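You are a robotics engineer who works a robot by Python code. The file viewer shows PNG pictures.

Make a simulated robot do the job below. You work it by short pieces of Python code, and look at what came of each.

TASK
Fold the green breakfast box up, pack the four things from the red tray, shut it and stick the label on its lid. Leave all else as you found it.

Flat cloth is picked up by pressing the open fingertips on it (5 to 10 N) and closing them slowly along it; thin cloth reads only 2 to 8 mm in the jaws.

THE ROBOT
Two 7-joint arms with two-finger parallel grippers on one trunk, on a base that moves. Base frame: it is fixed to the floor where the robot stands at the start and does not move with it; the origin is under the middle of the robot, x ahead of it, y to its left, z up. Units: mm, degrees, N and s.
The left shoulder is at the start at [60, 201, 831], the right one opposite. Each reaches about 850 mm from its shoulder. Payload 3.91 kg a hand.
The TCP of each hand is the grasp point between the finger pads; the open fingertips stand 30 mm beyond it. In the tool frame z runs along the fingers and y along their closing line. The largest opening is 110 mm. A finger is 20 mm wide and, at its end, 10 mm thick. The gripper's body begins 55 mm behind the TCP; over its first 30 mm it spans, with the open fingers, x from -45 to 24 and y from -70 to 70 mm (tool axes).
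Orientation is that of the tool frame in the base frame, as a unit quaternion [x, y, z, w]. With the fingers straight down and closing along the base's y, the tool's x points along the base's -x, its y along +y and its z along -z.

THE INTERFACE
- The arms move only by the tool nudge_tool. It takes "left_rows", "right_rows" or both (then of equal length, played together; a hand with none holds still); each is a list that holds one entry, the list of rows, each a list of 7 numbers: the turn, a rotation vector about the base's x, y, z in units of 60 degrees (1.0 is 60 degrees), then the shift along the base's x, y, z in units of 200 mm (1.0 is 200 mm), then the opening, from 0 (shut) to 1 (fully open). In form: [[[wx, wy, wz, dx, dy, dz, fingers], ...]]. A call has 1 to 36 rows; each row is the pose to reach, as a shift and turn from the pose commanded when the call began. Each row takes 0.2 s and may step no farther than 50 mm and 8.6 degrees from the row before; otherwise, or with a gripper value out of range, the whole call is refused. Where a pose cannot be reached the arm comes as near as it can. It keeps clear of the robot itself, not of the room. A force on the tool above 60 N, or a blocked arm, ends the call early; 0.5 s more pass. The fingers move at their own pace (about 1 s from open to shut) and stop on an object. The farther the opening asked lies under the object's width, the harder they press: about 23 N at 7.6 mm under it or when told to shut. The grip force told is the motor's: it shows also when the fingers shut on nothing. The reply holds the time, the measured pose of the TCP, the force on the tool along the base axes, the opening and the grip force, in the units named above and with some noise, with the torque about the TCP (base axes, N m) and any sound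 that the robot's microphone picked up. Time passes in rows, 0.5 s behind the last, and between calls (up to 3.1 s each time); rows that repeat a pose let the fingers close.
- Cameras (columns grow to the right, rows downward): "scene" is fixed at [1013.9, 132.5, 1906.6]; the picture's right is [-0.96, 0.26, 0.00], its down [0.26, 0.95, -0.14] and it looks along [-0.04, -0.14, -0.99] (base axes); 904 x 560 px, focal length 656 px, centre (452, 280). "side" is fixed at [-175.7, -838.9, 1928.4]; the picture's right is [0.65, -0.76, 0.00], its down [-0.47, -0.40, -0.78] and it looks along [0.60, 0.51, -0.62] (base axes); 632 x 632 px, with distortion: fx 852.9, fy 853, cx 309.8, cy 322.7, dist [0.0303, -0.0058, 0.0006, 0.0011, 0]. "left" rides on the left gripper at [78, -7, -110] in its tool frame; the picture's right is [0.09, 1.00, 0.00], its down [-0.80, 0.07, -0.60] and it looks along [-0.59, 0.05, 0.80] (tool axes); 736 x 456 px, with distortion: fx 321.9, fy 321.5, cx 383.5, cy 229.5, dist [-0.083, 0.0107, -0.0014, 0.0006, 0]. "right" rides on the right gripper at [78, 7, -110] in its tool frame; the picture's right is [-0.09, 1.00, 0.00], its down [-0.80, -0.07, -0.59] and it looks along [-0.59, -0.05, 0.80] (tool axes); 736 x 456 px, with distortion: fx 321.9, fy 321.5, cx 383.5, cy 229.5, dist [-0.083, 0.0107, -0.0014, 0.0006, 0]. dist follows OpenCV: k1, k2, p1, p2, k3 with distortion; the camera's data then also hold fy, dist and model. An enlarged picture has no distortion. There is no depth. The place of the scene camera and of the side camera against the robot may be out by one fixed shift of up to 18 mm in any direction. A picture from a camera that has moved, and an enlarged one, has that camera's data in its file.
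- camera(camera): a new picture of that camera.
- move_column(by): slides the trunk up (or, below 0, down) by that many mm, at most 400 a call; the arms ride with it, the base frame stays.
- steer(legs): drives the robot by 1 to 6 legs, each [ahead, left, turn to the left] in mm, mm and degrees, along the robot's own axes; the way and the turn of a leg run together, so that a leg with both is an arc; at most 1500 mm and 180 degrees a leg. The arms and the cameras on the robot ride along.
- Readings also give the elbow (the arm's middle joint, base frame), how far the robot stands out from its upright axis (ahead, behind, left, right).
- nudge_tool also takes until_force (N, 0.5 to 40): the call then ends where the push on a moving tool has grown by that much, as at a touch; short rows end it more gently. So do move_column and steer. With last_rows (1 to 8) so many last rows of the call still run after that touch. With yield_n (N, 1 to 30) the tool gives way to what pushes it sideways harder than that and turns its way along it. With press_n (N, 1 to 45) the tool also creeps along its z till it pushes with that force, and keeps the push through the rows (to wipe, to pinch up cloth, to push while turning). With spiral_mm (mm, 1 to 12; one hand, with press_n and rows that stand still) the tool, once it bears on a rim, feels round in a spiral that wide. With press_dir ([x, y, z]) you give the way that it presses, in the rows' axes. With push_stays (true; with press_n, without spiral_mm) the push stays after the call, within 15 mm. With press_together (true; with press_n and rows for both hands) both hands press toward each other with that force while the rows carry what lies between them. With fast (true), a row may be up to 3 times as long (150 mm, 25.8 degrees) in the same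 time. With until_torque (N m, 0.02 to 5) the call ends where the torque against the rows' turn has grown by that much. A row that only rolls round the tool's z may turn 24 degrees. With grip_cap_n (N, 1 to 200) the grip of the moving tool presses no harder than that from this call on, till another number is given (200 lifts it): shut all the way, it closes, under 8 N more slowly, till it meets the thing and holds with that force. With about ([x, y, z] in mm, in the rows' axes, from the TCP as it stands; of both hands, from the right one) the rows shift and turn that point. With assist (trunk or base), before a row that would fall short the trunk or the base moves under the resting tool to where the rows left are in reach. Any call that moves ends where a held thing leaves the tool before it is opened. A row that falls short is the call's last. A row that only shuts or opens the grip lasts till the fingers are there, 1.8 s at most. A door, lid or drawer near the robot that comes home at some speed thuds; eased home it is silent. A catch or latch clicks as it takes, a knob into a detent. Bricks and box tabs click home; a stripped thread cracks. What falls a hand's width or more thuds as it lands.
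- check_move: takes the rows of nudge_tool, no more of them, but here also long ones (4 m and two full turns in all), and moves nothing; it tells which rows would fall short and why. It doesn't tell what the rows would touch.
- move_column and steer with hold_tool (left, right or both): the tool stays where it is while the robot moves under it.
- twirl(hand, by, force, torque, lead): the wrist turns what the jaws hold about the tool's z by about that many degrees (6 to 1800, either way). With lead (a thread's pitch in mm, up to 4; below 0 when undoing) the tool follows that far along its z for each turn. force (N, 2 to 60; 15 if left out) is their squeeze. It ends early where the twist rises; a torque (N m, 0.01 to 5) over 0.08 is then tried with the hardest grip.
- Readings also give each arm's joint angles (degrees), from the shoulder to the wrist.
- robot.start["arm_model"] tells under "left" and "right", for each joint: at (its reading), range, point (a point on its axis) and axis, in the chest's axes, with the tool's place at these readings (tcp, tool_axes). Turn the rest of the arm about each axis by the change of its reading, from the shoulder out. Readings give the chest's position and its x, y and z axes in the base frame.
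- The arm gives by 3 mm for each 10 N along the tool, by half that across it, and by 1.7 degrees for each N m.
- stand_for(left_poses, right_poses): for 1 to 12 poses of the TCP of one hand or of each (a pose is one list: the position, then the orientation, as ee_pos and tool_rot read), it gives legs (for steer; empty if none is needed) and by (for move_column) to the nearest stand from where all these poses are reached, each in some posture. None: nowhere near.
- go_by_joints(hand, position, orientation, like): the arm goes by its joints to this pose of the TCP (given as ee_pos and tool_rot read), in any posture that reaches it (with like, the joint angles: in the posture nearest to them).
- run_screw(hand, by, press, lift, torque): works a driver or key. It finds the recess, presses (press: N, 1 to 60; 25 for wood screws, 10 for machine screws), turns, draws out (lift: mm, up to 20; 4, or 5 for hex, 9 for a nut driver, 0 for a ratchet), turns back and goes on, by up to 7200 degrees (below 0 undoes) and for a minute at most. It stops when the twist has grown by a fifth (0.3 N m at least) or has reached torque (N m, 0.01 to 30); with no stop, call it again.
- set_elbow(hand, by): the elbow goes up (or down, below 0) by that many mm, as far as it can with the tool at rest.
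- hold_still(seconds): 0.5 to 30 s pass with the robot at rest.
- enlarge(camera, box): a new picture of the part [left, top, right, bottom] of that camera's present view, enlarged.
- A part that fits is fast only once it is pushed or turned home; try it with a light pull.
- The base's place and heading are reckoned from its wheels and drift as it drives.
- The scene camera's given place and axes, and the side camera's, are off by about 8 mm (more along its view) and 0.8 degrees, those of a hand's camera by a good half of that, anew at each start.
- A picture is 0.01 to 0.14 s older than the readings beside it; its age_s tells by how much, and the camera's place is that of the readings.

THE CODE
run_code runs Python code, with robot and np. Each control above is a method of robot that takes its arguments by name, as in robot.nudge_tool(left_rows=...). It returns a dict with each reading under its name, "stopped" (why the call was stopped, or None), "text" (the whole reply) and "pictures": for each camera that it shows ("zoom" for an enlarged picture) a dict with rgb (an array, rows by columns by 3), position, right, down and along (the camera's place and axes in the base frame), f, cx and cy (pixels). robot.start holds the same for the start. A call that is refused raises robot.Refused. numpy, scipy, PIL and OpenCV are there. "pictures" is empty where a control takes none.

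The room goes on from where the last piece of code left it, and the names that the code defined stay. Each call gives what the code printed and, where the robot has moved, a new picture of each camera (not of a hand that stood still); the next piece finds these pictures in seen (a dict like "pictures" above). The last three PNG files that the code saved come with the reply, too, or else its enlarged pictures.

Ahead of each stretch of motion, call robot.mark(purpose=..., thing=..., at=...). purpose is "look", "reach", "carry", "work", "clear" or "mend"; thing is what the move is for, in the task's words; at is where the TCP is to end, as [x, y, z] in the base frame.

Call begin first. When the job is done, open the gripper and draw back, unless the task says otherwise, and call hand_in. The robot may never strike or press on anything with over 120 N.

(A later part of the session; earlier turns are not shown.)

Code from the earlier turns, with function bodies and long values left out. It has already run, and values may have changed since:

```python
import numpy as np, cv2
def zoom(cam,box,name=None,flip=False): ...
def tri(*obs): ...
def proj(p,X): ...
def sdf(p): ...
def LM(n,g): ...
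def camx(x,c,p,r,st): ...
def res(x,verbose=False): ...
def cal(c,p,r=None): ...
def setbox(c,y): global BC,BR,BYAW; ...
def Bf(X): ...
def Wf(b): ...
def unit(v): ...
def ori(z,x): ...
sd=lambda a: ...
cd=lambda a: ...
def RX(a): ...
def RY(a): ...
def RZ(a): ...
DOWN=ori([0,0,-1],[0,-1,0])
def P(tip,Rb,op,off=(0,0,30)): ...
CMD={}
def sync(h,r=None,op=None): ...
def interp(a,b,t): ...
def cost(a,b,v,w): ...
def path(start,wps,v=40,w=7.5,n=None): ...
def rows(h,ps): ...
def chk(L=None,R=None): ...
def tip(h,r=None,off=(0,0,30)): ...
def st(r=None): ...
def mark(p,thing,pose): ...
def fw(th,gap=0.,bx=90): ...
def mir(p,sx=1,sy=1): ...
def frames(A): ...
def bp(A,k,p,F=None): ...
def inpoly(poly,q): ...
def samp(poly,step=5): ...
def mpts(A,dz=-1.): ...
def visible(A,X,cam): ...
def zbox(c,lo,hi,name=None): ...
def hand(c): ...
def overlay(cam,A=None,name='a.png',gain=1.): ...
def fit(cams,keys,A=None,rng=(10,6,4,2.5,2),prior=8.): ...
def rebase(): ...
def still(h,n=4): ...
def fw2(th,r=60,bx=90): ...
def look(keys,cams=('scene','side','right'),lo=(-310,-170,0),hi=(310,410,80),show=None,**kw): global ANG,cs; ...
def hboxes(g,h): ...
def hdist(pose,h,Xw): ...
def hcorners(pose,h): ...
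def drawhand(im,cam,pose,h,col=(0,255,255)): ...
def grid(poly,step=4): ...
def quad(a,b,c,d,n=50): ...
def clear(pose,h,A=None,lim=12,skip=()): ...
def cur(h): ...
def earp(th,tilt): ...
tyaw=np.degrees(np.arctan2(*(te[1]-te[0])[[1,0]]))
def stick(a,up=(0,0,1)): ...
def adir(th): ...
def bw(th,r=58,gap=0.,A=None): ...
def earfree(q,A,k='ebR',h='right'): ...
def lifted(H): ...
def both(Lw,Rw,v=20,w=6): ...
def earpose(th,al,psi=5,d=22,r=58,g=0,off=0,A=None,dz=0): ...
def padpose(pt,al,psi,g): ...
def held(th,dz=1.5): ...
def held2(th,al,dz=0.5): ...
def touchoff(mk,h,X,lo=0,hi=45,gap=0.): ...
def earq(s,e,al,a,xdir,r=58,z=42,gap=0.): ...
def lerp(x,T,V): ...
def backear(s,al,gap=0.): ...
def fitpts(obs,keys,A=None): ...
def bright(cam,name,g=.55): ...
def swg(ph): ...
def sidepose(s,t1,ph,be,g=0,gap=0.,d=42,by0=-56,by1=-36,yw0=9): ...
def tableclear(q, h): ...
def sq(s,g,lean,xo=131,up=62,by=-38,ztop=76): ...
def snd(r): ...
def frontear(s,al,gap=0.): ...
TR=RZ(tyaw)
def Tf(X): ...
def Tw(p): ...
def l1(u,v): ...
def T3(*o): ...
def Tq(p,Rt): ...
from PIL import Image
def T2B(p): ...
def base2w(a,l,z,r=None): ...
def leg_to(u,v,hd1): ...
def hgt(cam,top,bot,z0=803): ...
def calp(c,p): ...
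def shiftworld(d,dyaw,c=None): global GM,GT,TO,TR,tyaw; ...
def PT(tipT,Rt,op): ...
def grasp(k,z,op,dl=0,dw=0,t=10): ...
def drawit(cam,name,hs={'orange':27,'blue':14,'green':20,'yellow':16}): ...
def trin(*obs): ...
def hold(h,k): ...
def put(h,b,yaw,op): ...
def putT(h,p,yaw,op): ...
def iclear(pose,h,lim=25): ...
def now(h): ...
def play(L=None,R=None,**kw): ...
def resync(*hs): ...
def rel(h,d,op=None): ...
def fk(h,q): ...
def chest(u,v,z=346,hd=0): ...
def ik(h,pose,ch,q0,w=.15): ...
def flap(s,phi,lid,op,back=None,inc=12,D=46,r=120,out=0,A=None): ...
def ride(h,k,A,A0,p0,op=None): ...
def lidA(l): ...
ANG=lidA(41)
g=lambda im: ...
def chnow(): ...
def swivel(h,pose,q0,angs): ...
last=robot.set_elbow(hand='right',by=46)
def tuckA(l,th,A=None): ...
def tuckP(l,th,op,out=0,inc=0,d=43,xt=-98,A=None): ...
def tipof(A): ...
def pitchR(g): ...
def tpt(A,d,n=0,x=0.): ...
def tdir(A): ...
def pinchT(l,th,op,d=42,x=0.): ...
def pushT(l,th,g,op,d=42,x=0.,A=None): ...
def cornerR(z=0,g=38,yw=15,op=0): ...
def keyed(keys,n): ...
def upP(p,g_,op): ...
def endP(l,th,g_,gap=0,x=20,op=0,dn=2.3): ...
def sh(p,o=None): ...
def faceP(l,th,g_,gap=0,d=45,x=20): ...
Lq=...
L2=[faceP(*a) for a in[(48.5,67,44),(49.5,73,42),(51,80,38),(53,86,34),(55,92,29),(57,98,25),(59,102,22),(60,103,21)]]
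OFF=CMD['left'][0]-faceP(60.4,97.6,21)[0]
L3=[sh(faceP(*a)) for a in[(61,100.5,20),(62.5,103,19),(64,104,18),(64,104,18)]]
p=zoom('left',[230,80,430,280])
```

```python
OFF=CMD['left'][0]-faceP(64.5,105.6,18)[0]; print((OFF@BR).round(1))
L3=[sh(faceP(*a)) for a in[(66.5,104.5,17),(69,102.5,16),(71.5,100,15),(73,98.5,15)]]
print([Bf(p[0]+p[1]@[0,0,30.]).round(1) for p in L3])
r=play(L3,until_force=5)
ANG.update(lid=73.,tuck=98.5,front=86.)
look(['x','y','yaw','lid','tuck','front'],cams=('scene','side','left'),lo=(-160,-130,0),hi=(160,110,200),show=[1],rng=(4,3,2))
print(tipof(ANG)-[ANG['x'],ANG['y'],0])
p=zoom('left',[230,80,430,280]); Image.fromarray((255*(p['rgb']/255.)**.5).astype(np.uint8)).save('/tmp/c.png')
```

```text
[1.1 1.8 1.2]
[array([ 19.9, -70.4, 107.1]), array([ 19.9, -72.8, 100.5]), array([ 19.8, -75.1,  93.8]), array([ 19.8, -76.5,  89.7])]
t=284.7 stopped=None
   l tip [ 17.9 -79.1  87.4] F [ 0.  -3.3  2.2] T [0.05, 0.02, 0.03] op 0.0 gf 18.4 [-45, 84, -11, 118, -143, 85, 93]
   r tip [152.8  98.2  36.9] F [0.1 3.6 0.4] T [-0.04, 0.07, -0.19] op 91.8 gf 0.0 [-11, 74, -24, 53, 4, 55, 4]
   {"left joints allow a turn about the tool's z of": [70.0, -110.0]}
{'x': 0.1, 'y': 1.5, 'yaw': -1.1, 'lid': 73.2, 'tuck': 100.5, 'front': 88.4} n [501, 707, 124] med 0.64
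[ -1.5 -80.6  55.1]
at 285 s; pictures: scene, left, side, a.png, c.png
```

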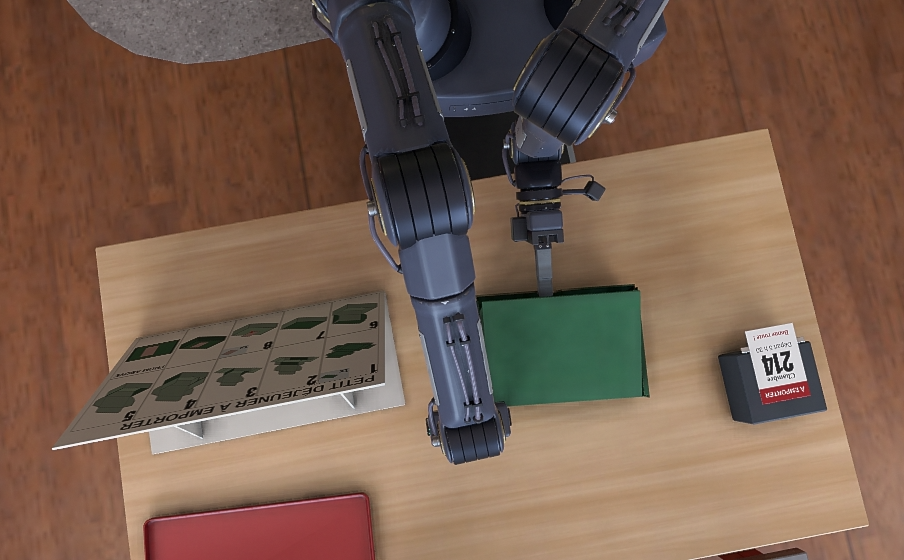

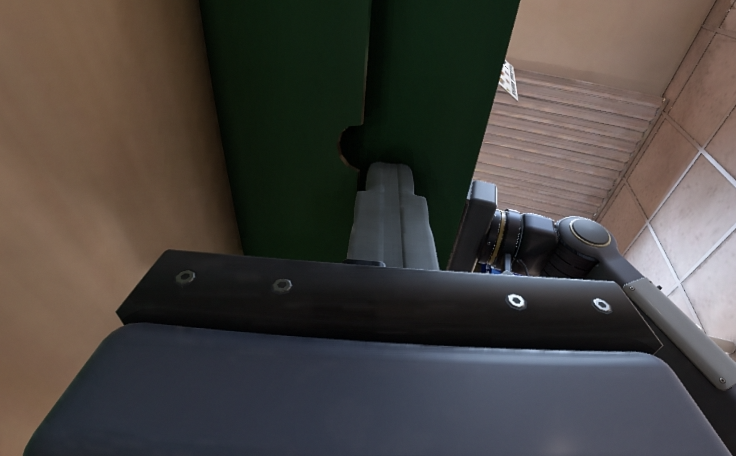

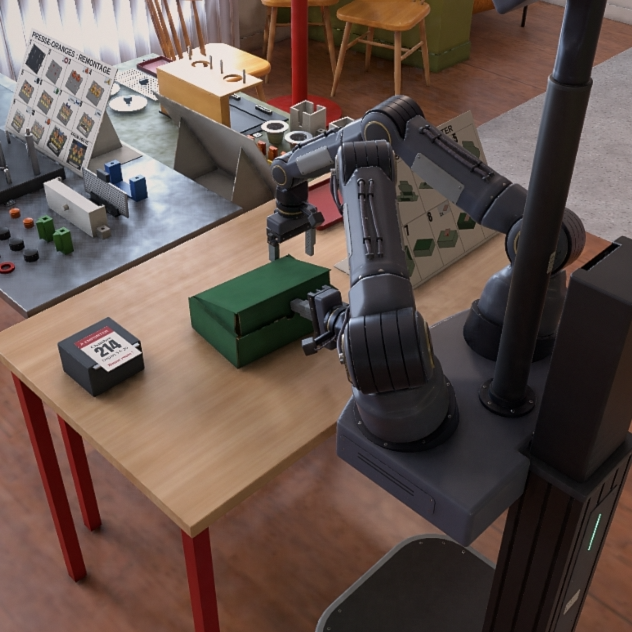

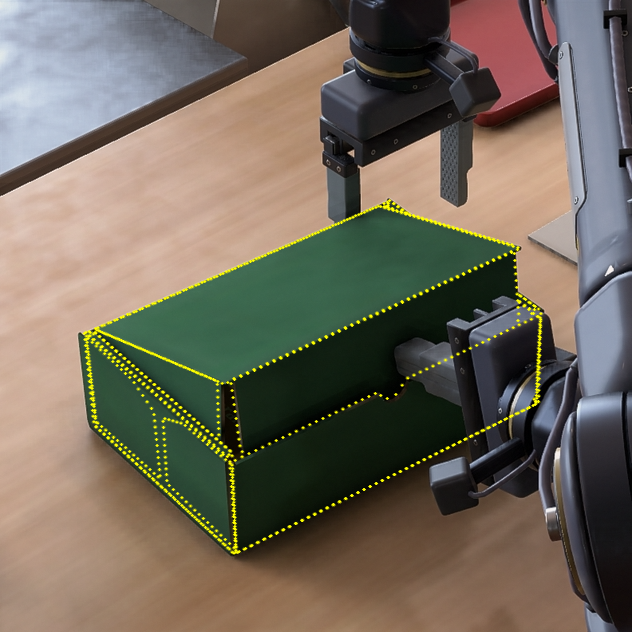

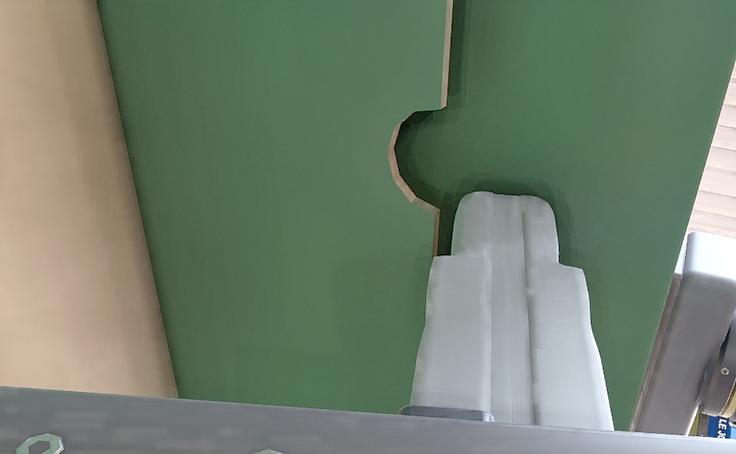

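```python
rebase(); print(tip('right'))
rt=tip('right'); Rr=BR.T@cur('right')[1]
Rw=[P(rt+[0,6,25],Rr,92),P([140,98,112],DOWN,88),P([80,20,140],DOWN,80),P([22,-42,138],DOWN,76),P([12,-46,124],DOWN,76)]
Rq=path(CMD['right'],Rw,v=35)
for b in Rq: print(clear(b,'right',lim=15),end=' ')
R2=[P([12,y,z_],DOWN,76) for y,z_ in[(-47,119),(-49,112),(-51,101),(-52,91),(-53,85)]]
L2=[(CMD['left'][0]+BR@[dx,dy,dz],CMD['left'][1],0.) for dx,dy,dz in[(0,0,0),(0,-6,2),(-2,-14,6),(-8,-22,10),(-16,-26,14)]]
txt=robot.check_move(left_rows=rows('left',[CMD['left']]*len(Rq)+L2),right_rows=rows('right',Rq+R2))['text']; print(txt)
```

```text
[150.8  99.6  36.9]
['back/tip+ 5', 'lid/tip+ 5'] [] [] [] [] [] [] [] ['lid/tip+ 1', 'tuck/tip+ 14'] every row is in reach
at 285 s; pictures: scene, side
```

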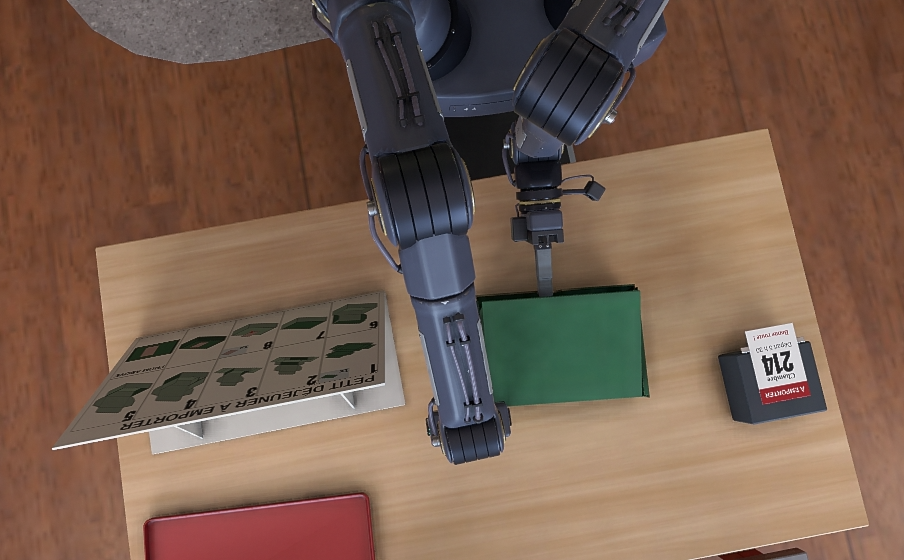

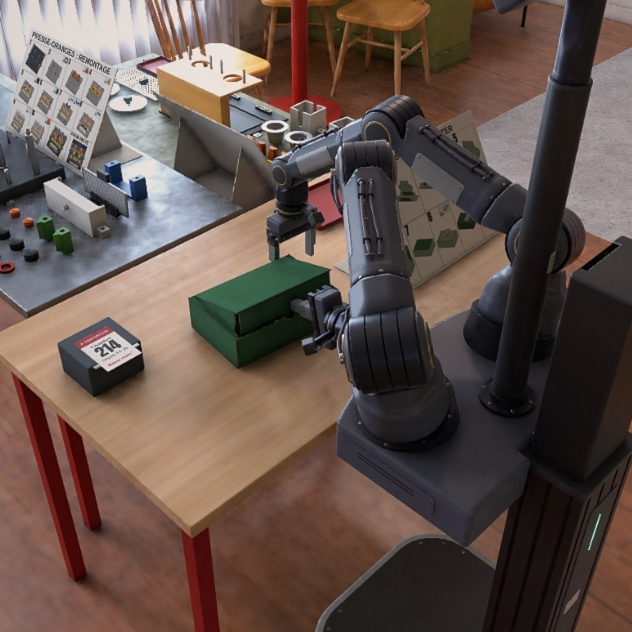

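```python
mark('work','lid of the green breakfast box',P([12,-53,77],DOWN,76))
r=play([CMD['left']]*len(Rq)+L2,Rq+R2); snd(r)
r=play(None,[P([12,-53,z_],DOWN,76) for z_ in(82,79,76,73,70,67)],until_force=12); snd(r)
ANG.update(lid=90.,tuck=89.)
p=zbox('side',(-135,-95,0),(135,95,100)); Image.fromarray((255*(p['rgb']/255.)**.6).astype(np.uint8)).save('/tmp/b.png')
print(r['text'][-600:])
```

```text
t=288.4 stopped=None
   l tip [   6.3 -104.2  103.2] F [-0.1 -0.3 -0.6] T [0.01, 0.01, -0.02] op 0.0 gf 18.0 [-46, 82, -10, 125, -143, 88, 95]
   r tip [ 10.1 -54.4  86.2] F [ 0.1 -1.2  1.2] T [-0.08, 0.1, 0.12] op 76.7 gf 0.0 [-31, 61, -15, 85, -8, 43, 36]
   {"left joints allow a turn about the tool's z of": [10.0, -110.0], "right joints allow a turn about the tool's z of": [0.0, -240.0]}
[]
t=290.2 stopped=stopped in row 6 (right hand): the force on the tool changed by as much as was asked; the commanded pose now lies on the row's line, as far along as the tool got
   l tip [   6.5 -103.7  103.4] F [-0.7 -0.4  0.1] T [-0.01, 0.01, -0.01] op 0.0 gf 18.4 [-46, 82, -10, 125, -143, 88, 95]
   r tip [  9.3 -53.7  74.8] F [0.2 1.  2.1] T [0.08, -0.0, 0.0] op 76.8 gf 0.1 [-29, 62, -13, 85, -11, 42, 38]
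   {"right joints allow a turn about the tool's z of": [0.0, -240.0], 'stopped in row 6 (right hand)': "the force on the tool changed by as much as was asked; the commanded pose now lies on the row's line, as far along as the tool got"}
[]
_finger_force: 0.1
right_joint angles: [-29.4, 62.0, -12.9, 84.6, -10.9, 42.0, 38.2]
right_elbow: [941.3, -101.1, 1344.8]
right joints allow a turn about the tool's z of: [0.0, -240.0]
trunk travel left (down, up): [-590.0, 0.0]
robot x, y, heading: [800.4, -410.2, 85.2]
stands out: [560.0, 287.0, 299.0, 297.0]
chest position: [799.0, -409.4, 1144.7]
chest axes: [[0.08, 0.9968, -0.0021], [-0.9968, 0.08, 0.0003], [0.0005, 0.0021, 1.0]]
stopped in row 6 (right hand): the force on the tool changed by as much as was asked; the commanded pose now lies on the row's line, as far along as the tool got
at 290 s; pictures: scene, right, left, side, b.png
```

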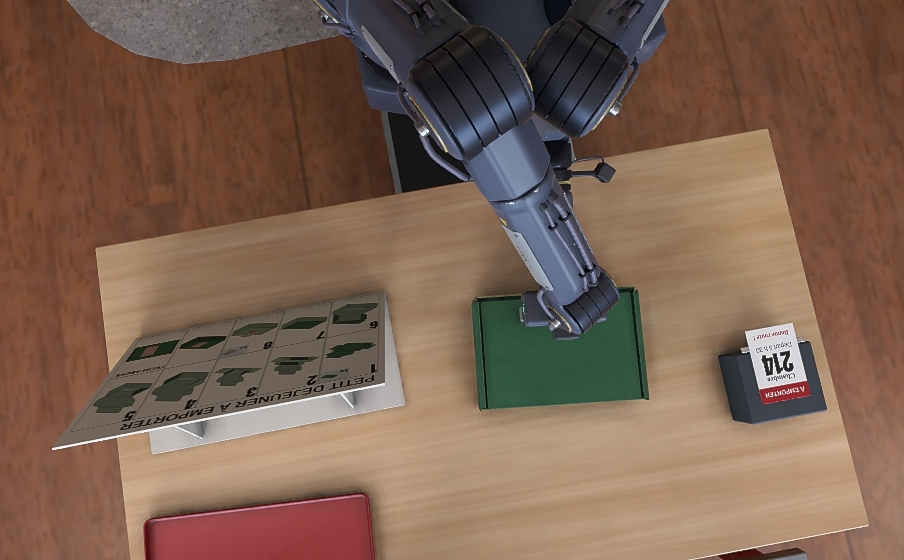

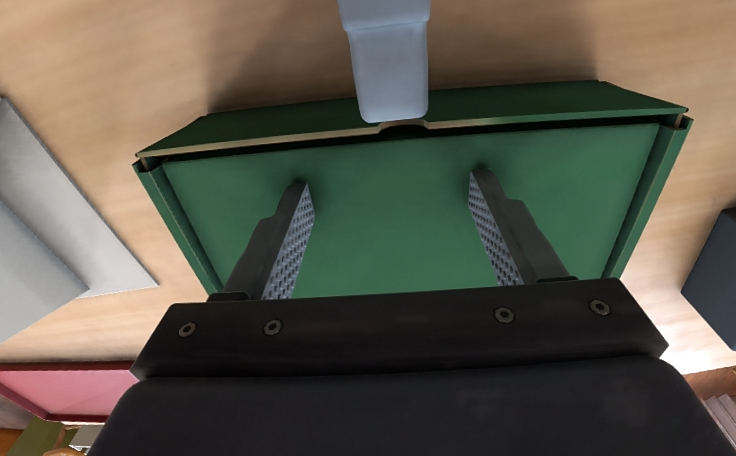

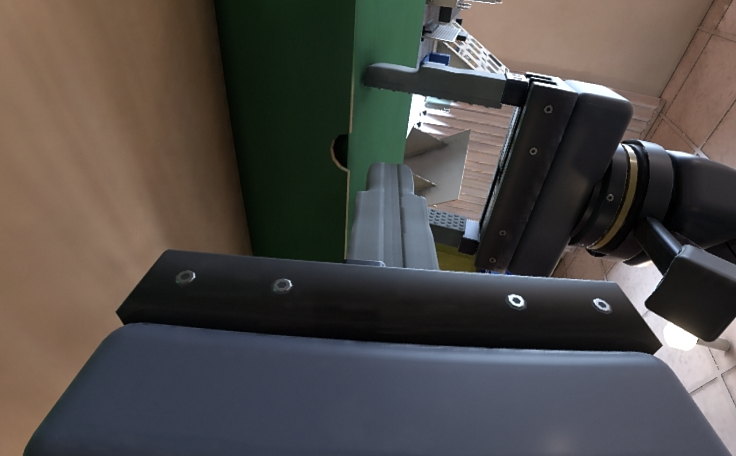

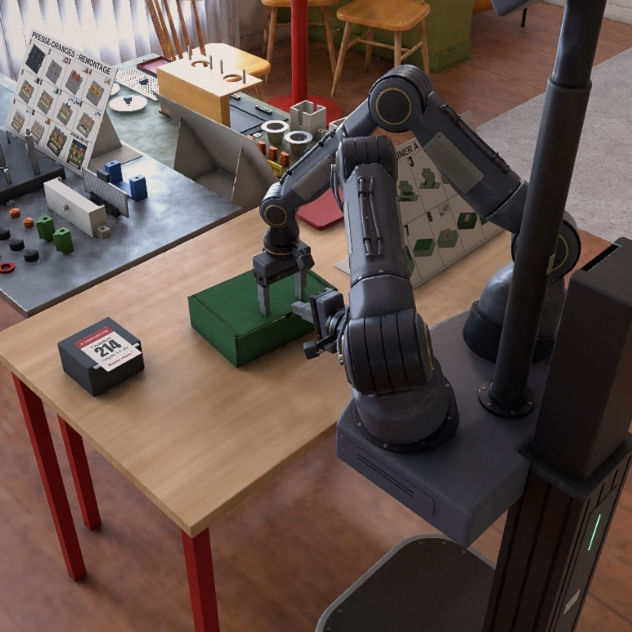

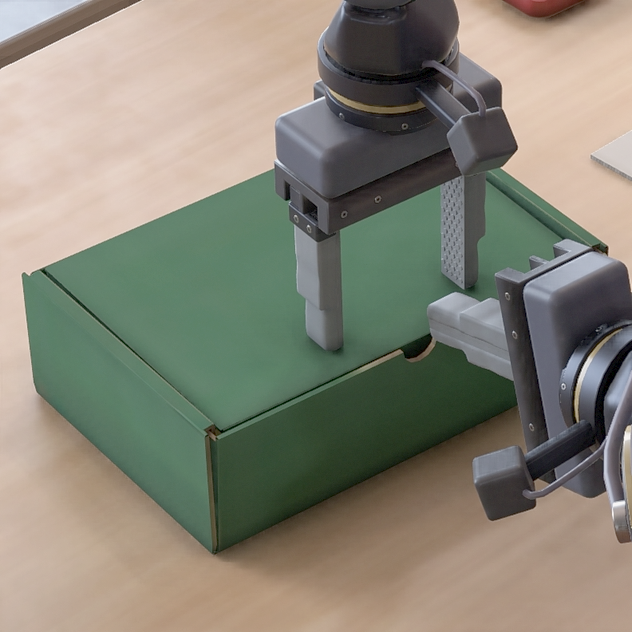

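```python
def zT(c,lo,hi,name=None,gam=1.):
    base=calp(c,robot.camera(camera=c)['pictures'][c]); H,Wd=base['rgb'].shape[:2]
    uv=proj(base,Tw([[x,y,z] for x in(lo[0],hi[0]) for y in(lo[1],hi[1]) for z in(lo[2],hi[2])]))
    b=[max(0,uv[:,0].min()),max(0,uv[:,1].min()),min(Wd,uv[:,0].max()),min(H,uv[:,1].max())]
    p=calp(c,zoom(c,[int(v) for v in b]))
    if name: Image.fromarray((255*(p['rgb']/255.)**gam).astype(np.uint8)).save(name)
    return p
d1=zT('scene',(45,320,0),(190,485,80),'/tmp/a.png',.8); d2=zT('side',(55,325,20),(180,475,80),'/tmp/b.png',.8)
```

```text
at 290 s; pictures: a.png, b.png
```

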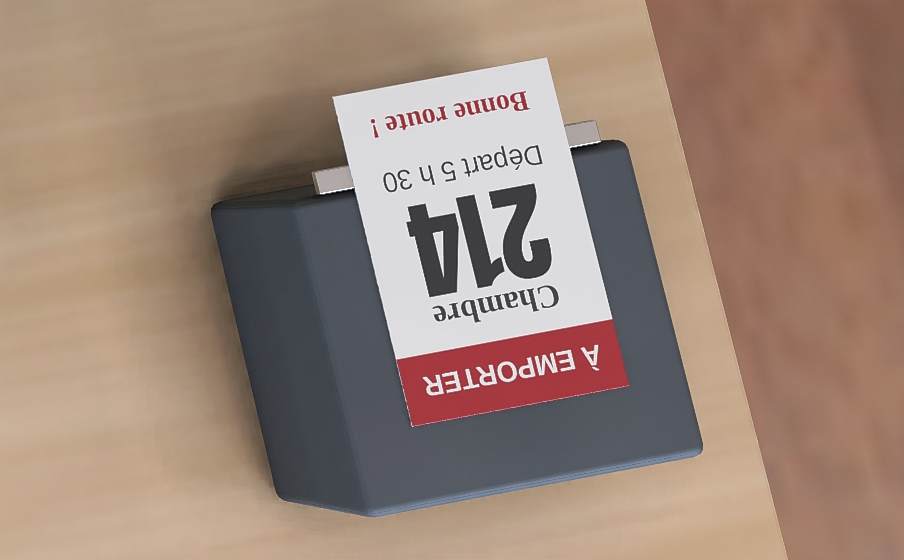

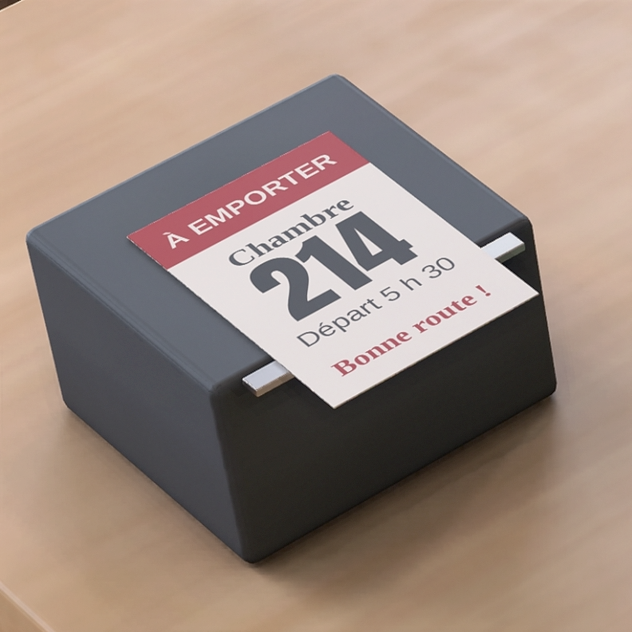

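```python
LC=[]
for a,b in zip([(333,97),(547,58),(628,386),(412,427),(311,171),(596,121)],[(539,293),(333,407),(126,235),(329,131),(524,246),(254,391)]):
    X,e=tri((d1,*a),(d2,*b)); LC.append(X); print(Tf(X),e.round(1))
LC=np.array(LC); print(Tf(BC),BYAW-tyaw, Tf(last['chest position']))
```

```text
[155.6 332.4  74.4] [0.5 0.5]
[ 79.5 332.6  74.4] [0.4 0.4]
[ 79.5 446.4  74.7] [0.2 0.2]
[155.3 446.4  74.3] [0.5 0.5]
[167.5 356.3  72.1] [0.1 0.1]
[ 67.3 356.9  73.1] [0.3 0.3]
[444.  303.3   2.6] -6.439818399561668 [ 444.8 -252.2  344.7]
at 290 s; pictures: none, as the robot has not moved
```

```python
LU,LV,LZ=117.5,332.5,74.4
def labP(dv,op,dz=0,g_=0,du=0): return PT([LU+du,LV+dv,LZ+dz],pitchR(g_),op)
Lw=[PT([330,225,112],pitchR(13),15),PT([220,255,100],pitchR(8),28),labP(-45,28,5,2,18),labP(-22,26)]
Lq=path(CMD['left'],Lw,v=38)
Rw=[P([9,-53,84],DOWN,76),P([15,-45,115],DOWN,60),P([70,20,180],DOWN,20)]
Rq=[P([9,-53,79],DOWN,76),Rw[0]]+path(Rw[0],Rw[1:],n=len(Lq)-2)
q=np.array(last['left_joint angles'],float); ch=chnow()
for p in Lq+[labP(17,26)]:
    q,e,pts=ik('left',p,ch,q); print(q.round().astype(int),round(e,1),'el',Tf(pts[3]).round(),'wr',Tf(pts[5]).round(),clear(p,'left',lim=20))
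chk(Lq+[labP(17,26),labP(-30,0,20)],Rq)
```

```text
[ -43   82  -14  127 -146   90   98] 0.0 el [435.  53. 466.] wr [389. -19. 166.] []
[ -39   82  -18  129 -149   91  101] 0.0 el [421.  65. 462.] wr [361. -12. 166.] ['front/tip- 19']
[ -36   82  -22  130 -153   93  103] 0.0 el [406.  77. 457.] wr [333.  -5. 165.] ['front/tip- 17', 'lid/tip- 19', 'tuck/tip- 18']
[ -32   83  -27  129 -158   95  107] 0.0 el [390.  92. 442.] wr [301.   3. 156.] ['front/tip- 10', 'lid/tip- 13', 'tuck/tip- 15', 'efL/tip- 13', 'outL/tip- 8', 'spL/tip- 10', 'inL/tip- 11', 'dfL/tip- 19']
[ -27   85  -32  128 -163   98  110] 0.0 el [372. 105. 425.] wr [268.  11. 147.] []
[ -27   90  -41  125 -164   99  119] 0.0 el [382. 107. 397.] wr [234.  19. 137.] []
[ -25   95  -47  121 -164  100  125] 0.0 el [380. 111. 366.] wr [202.  28. 123.] []
[ -21   98  -52  116 -164  101  129] 0.0 el [365. 118. 338.] wr [171.  40. 107.] []
[ -16  101  -56  111 -164  102  132] 0.0 el [344. 124. 314.] wr [140.  51.  90.] []
[ -12  102  -58  103 -164  100  133] 0.0 el [325. 128. 301.] wr [118.  75.  74.] ['table/rail 17']
[ -13  102  -60   97 -164   92  133] 0.0 el [330. 127. 303.] wr [118. 114.  74.] ['label/tip- 13', 'disp/tip- 15', 'table/rail 17']
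every row is in reach
at 290 s; pictures: scene, side
```

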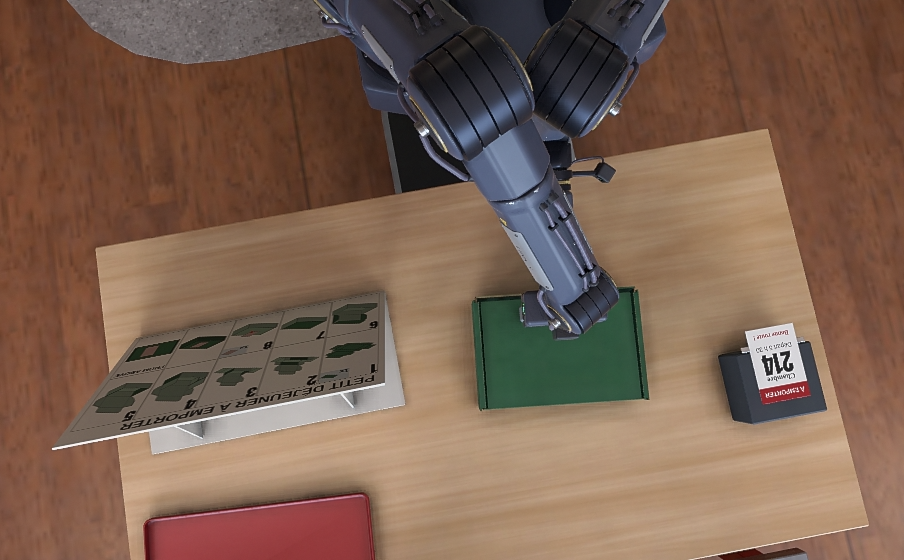

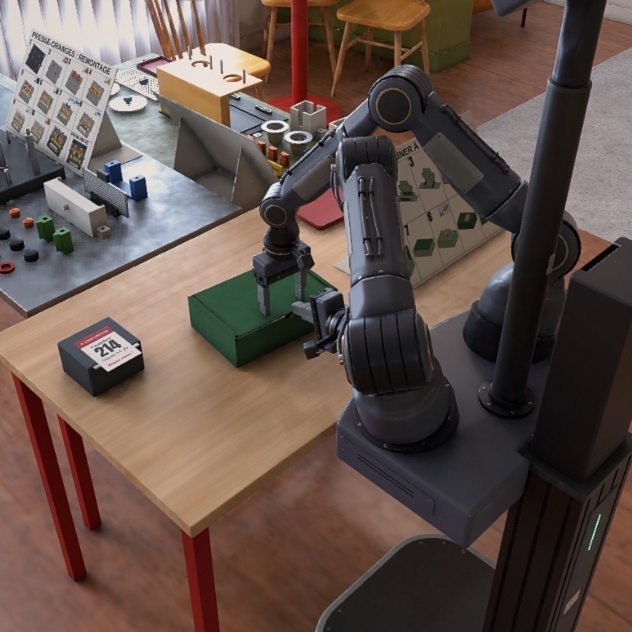

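```python
mark('clear','lid of the green breakfast box',P([15,-45,115],DOWN,60))
r=play(None,[P([9,-53,78],DOWN,76),P([9,-53,84],DOWN,76),P([12,-50,98],DOWN,70),P([20,-42,120],DOWN,60)]); print(snd(r))
ANG.update(lid=88.,tuck=89.)
look(['x','y','yaw','lid'],cams=('scene','side','left','right'),lo=(-160,-130,0),hi=(160,110,120),show=[1],rng=(4,3,2))
p=zbox('side',(-135,-95,0),(135,95,100)); Image.fromarray((255*(p['rgb']/255.)**.6).astype(np.uint8)).save('/tmp/b.png')
```

```text
t=291.6 stopped=None
   l tip [   6.5 -103.8  103.3] F [0.9 0.2 0.7] T [-0.0, 0.01, 0.04] op 0.0 gf 17.7 [-46, 82, -10, 125, -143, 88, 95]
   r tip [ 20.8 -42.  121.6] F [0.4 0.2 0.6] T [-0.02, -0.06, 0.0] op 59.7 gf 0.0 [-29, 57, -13, 83, -11, 49, 36]
   {"right joints allow a turn about the tool's z of": [40.0, -240.0]}
[]
None
{'x': 0.8, 'y': 3.1, 'yaw': -0.1, 'lid': 92.3} n [537, 611, 270, 553] med 0.64
at 292 s; pictures: scene, right, side, a.png, b.png
```

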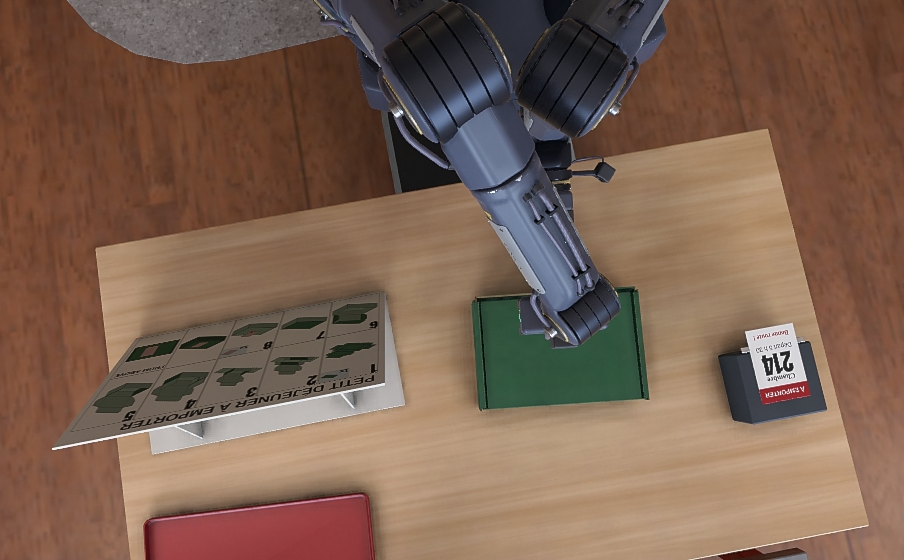

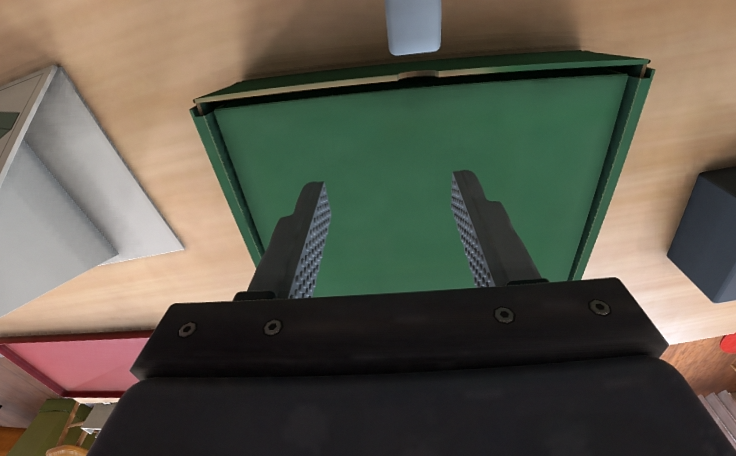

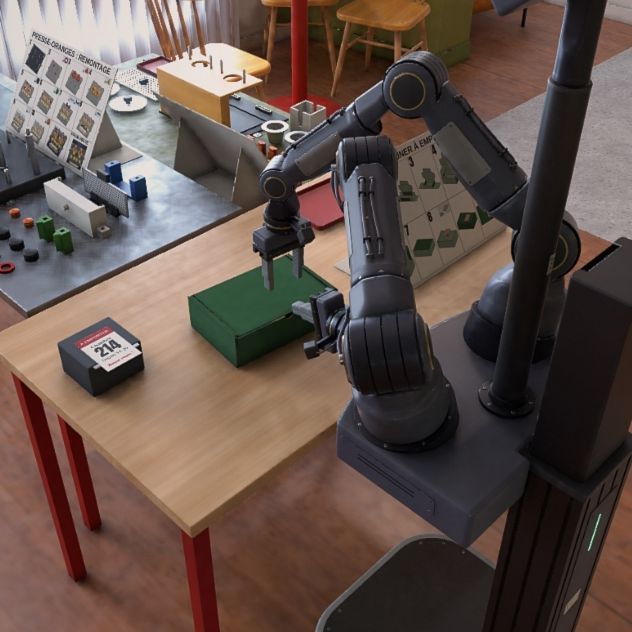

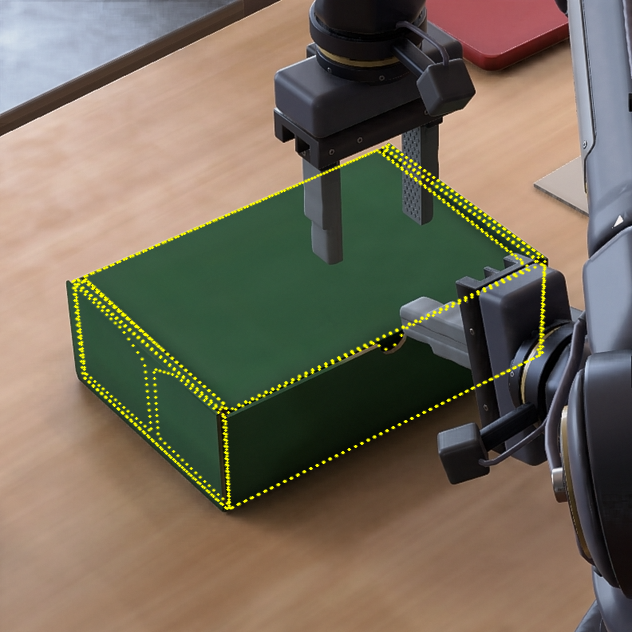

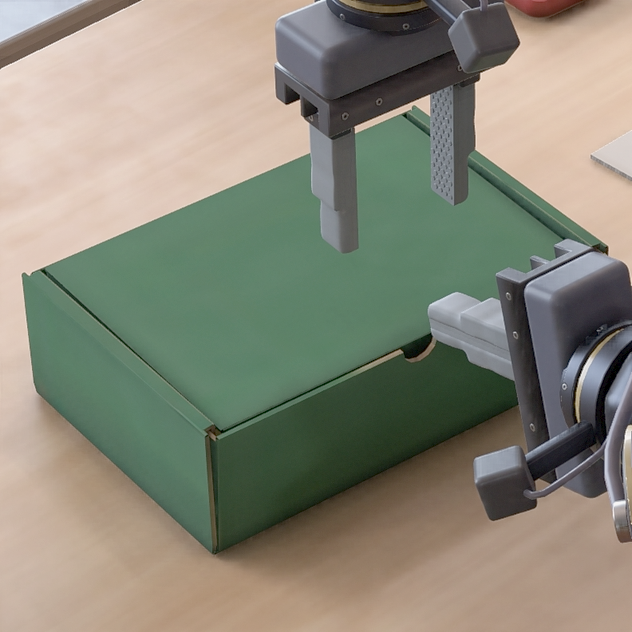

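```python
rebase()
Lw=[PT([320,215,118],pitchR(13),6),PT([225,250,102],pitchR(8),26),labP(-45,26,5,2,18),labP(-18,24),labP(-12,24)]
Lq=path(CMD['left'],Lw[:-1],v=38)+[Lw[-1]]
Rq=path(CMD['right'],[P([60,45,165],DOWN,20)],n=6); Rq+=[Rq[-1]]*(len(Lq)-6)
print([clear(p,'left',lim=16) for p in Lq])
txt=robot.check_move(left_rows=rows('left',Lq),right_rows=rows('right',Rq))['text']; print(txt)
if 'every row' in txt:
    mark('reach','label',labP(17,24))
    r=play(Lq,Rq)
    print('elbows',Tf(last['left_elbow']),Tf(last['right_elbow']), Tf(Wf(tip('left'))))
    c=calp('left',zoom('left',[280,20,520,220])); im=c['rgb'].copy()
    for u in proj(c,LC): cv2.circle(im,(int(u[0]),int(u[1])),4,(0,255,0),1)
    Image.fromarray(im).save('/tmp/a.png')
```

```text
[[], [], [], [], [], [], [], [], [], [], []]
every row is in reach
t=294.5 stopped=None
   l tip [-329.6  -23.5   72.7] F [0.3 0.4 0.3] T [-0.0, 0.01, -0.01] op 23.6 gf 0.1 [-13, 104, -60, 102, -162, 98, 135]
   r tip [ 61.6  45.3 165.5] F [-0.2 -0.2  0.2] T [0.0, -0.01, 0.01] op 20.2 gf 0.1 [-20, 59, -12, 63, -10, 64, 26]
   {"left joints allow a turn about the tool's z of": [320.0, -40.0], "right joints allow a turn about the tool's z of": [170.0, -220.0]}
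elbows [336.3 123.5 293.4] [607.2  79.4 544.1] [114.9 320.3  75.3]
at 295 s; pictures: scene, right, left, side, a.png
```

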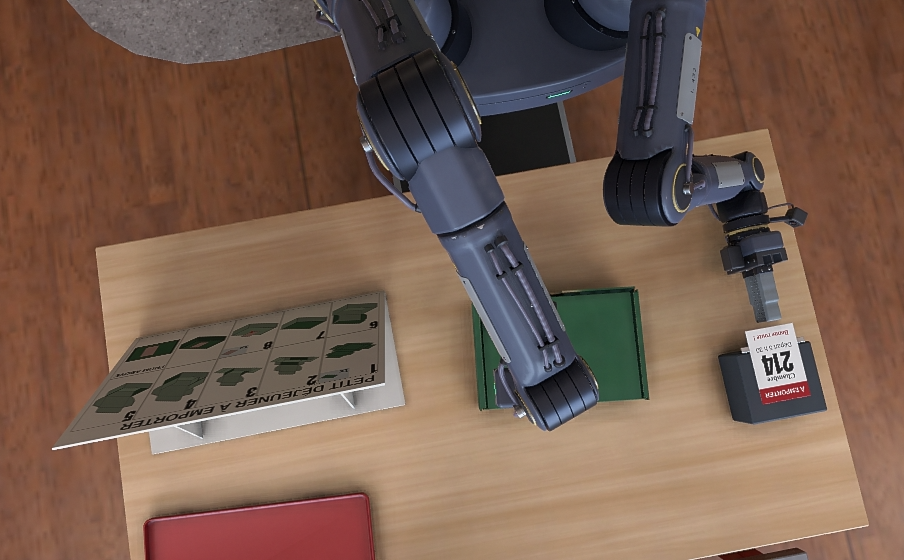

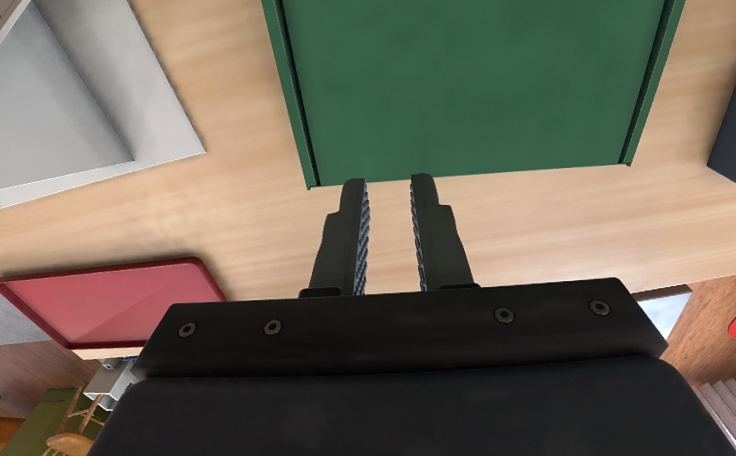

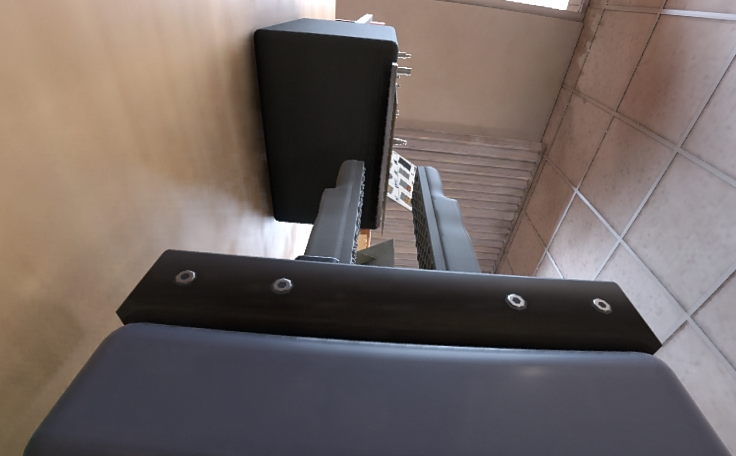

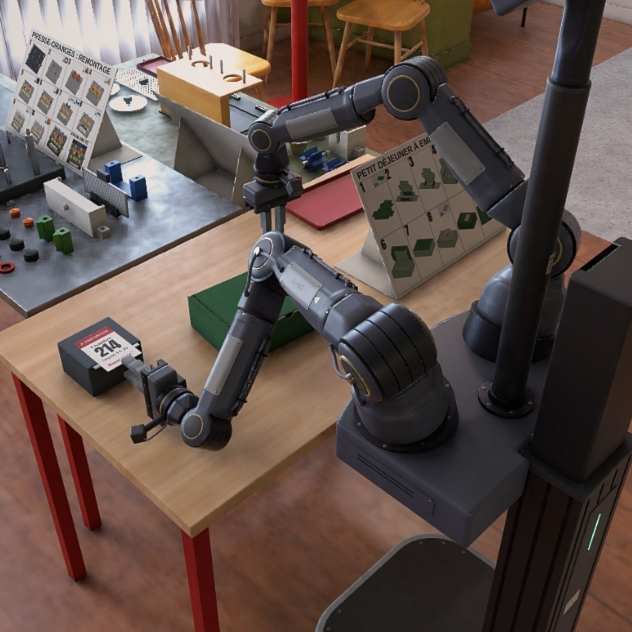

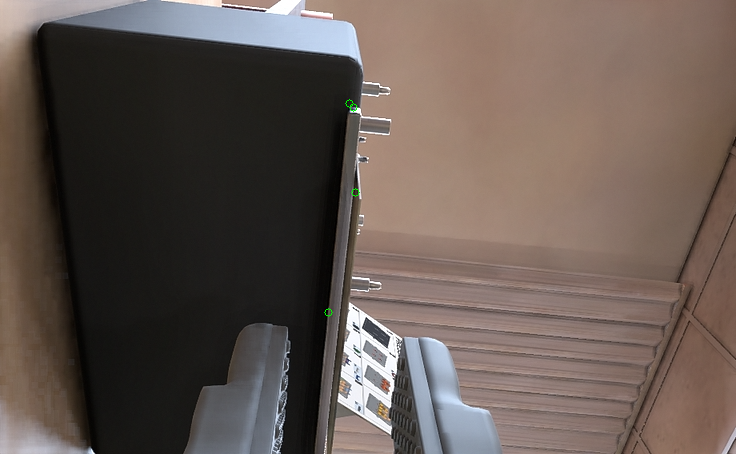

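```python
r=play([rel('left',[1.5,dv,0.6],op) for dv,op in[(14,20),(25,16),(29,14),(29,14)]]+[rel('left',[1.5,29,0.6],0)])
print(Tf(Wf(tip('left'))))
d1=zT('scene',(45,300,0),(190,485,80),'/tmp/a.png',.8); d2=zT('side',(55,300,20),(180,475,80),'/tmp/b.png',.8)
```

```text
t=296.2 stopped=None
   l tip [-330.5    7.2   72.2] F [-1.8 -0.3  2.2] T [0.1, 0.08, 0.06] op 0.2 gf 21.3 [-13, 103, -61, 98, -163, 92, 134]
   r tip [ 61.7  45.2 165.5] F [-0.2 -0.5  0.4] T [-0.02, -0.0, -0.01] op 20.2 gf 0.1 [-20, 59, -12, 63, -10, 64, 26]
   {'left_mean force': [-0.13, 0.29, 1.06], 'right_mean force': [0.21, -0.1, 0.38], "left joints allow a turn about the tool's z of": [320.0, -40.0]}
[117.5 350.9  74.8]
at 296 s; pictures: scene, left, side, a.png, b.png
```

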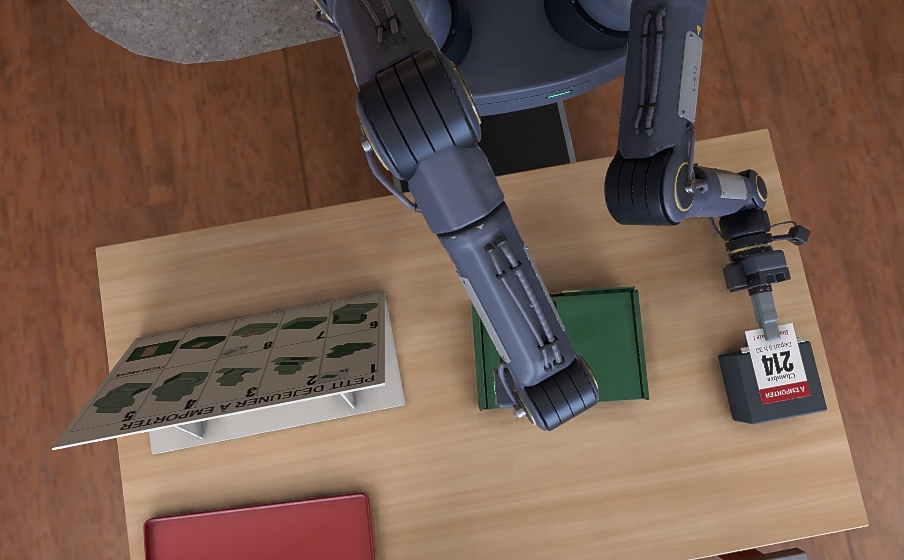

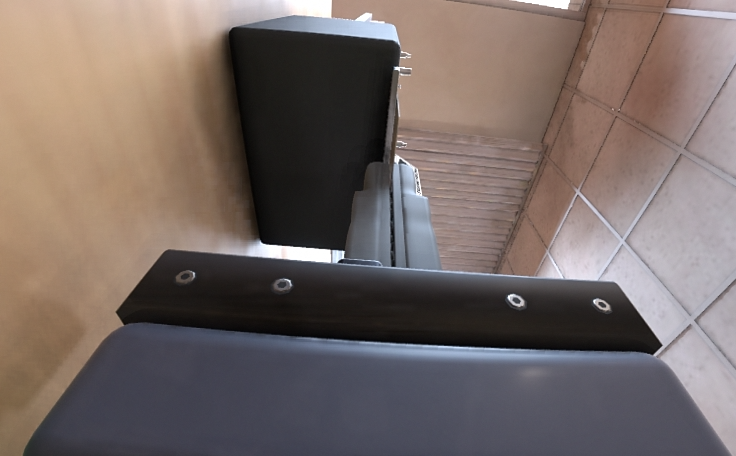

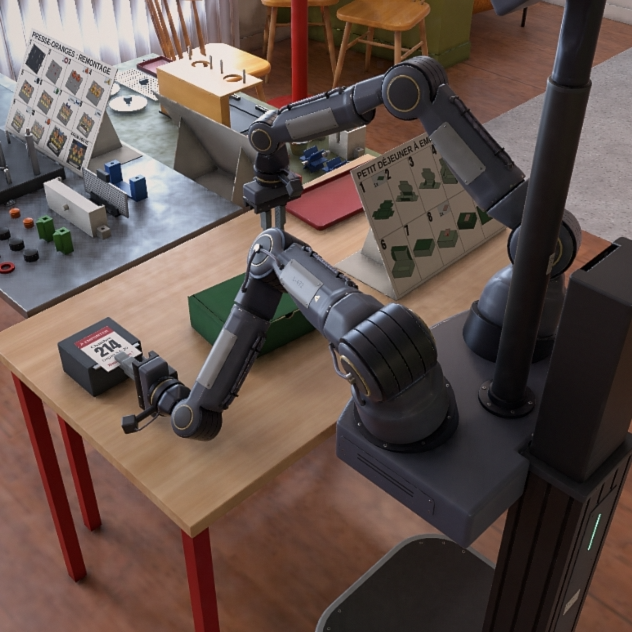

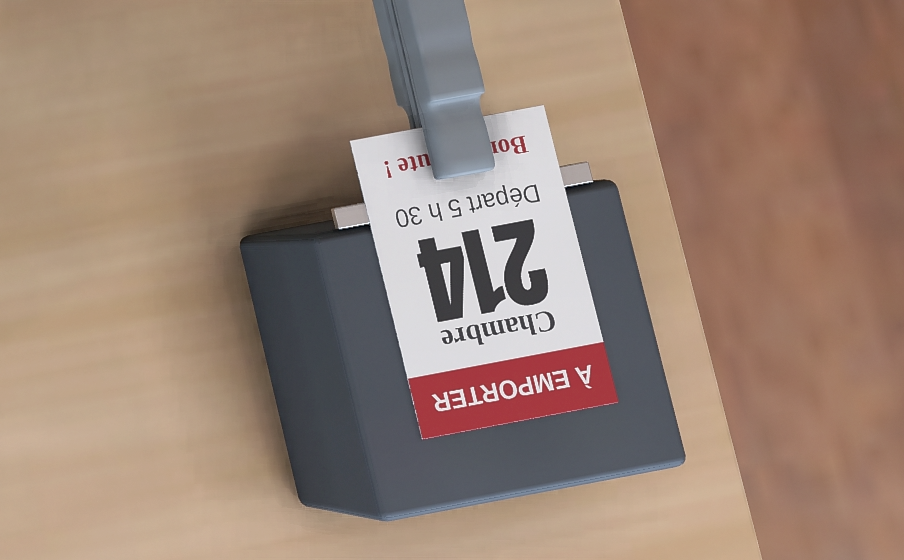

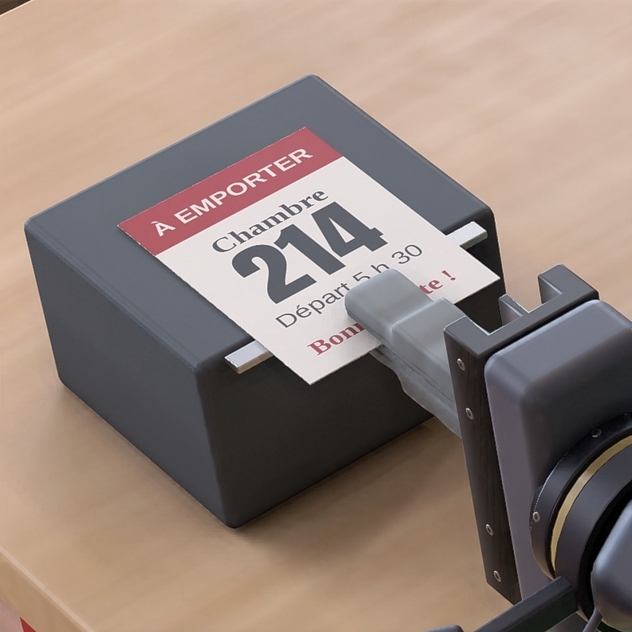

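```python
C2=CMD['left']; piv=Tw([LU,446.4,LZ+.5])
def peel(a,d=(0,0,0)):
    M=TR@RX(-a)@TR.T; return (piv+M@(C2[0]-piv)+TR@np.array(d,float),M@C2[1],0.)
print(Tf(peel(10)[0]))
mark('carry','label onto the lid',P([0,-37,95],pitchR(10),0))
r=play([peel(2),peel(4.5),peel(7,(0,-1,1)),peel(9,(0,-3,4)),peel(10,(0,-6,9)),peel(10,(0,-10,16))],until_force=7); snd(r)
d1=zT('scene',(45,300,0),(190,485,110),'/tmp/a.png',.8); d2=zT('side',(55,300,20),(180,475,110),'/tmp/b.png',.8)
```

```text
[119.  321.4  97. ]
t=298.3 stopped=None
   l tip [-327.9   -5.3  105.4] F [-0.2  0.3 -0.1] T [-0.02, -0.01, 0.01] op 0.2 gf 21.9 [-25, 114, -80, 108, -163, 82, 160]
   r tip [ 61.8  45.3 165.3] F [-0.3  0.1  0. ] T [-0.02, -0.02, 0.01] op 20.2 gf 0.0 [-20, 59, -12, 63, -10, 64, 26]
   {"left joints allow a turn about the tool's z of": [330.0, -10.0]}
[]
at 298 s; pictures: scene, left, side, a.png, b.png
```

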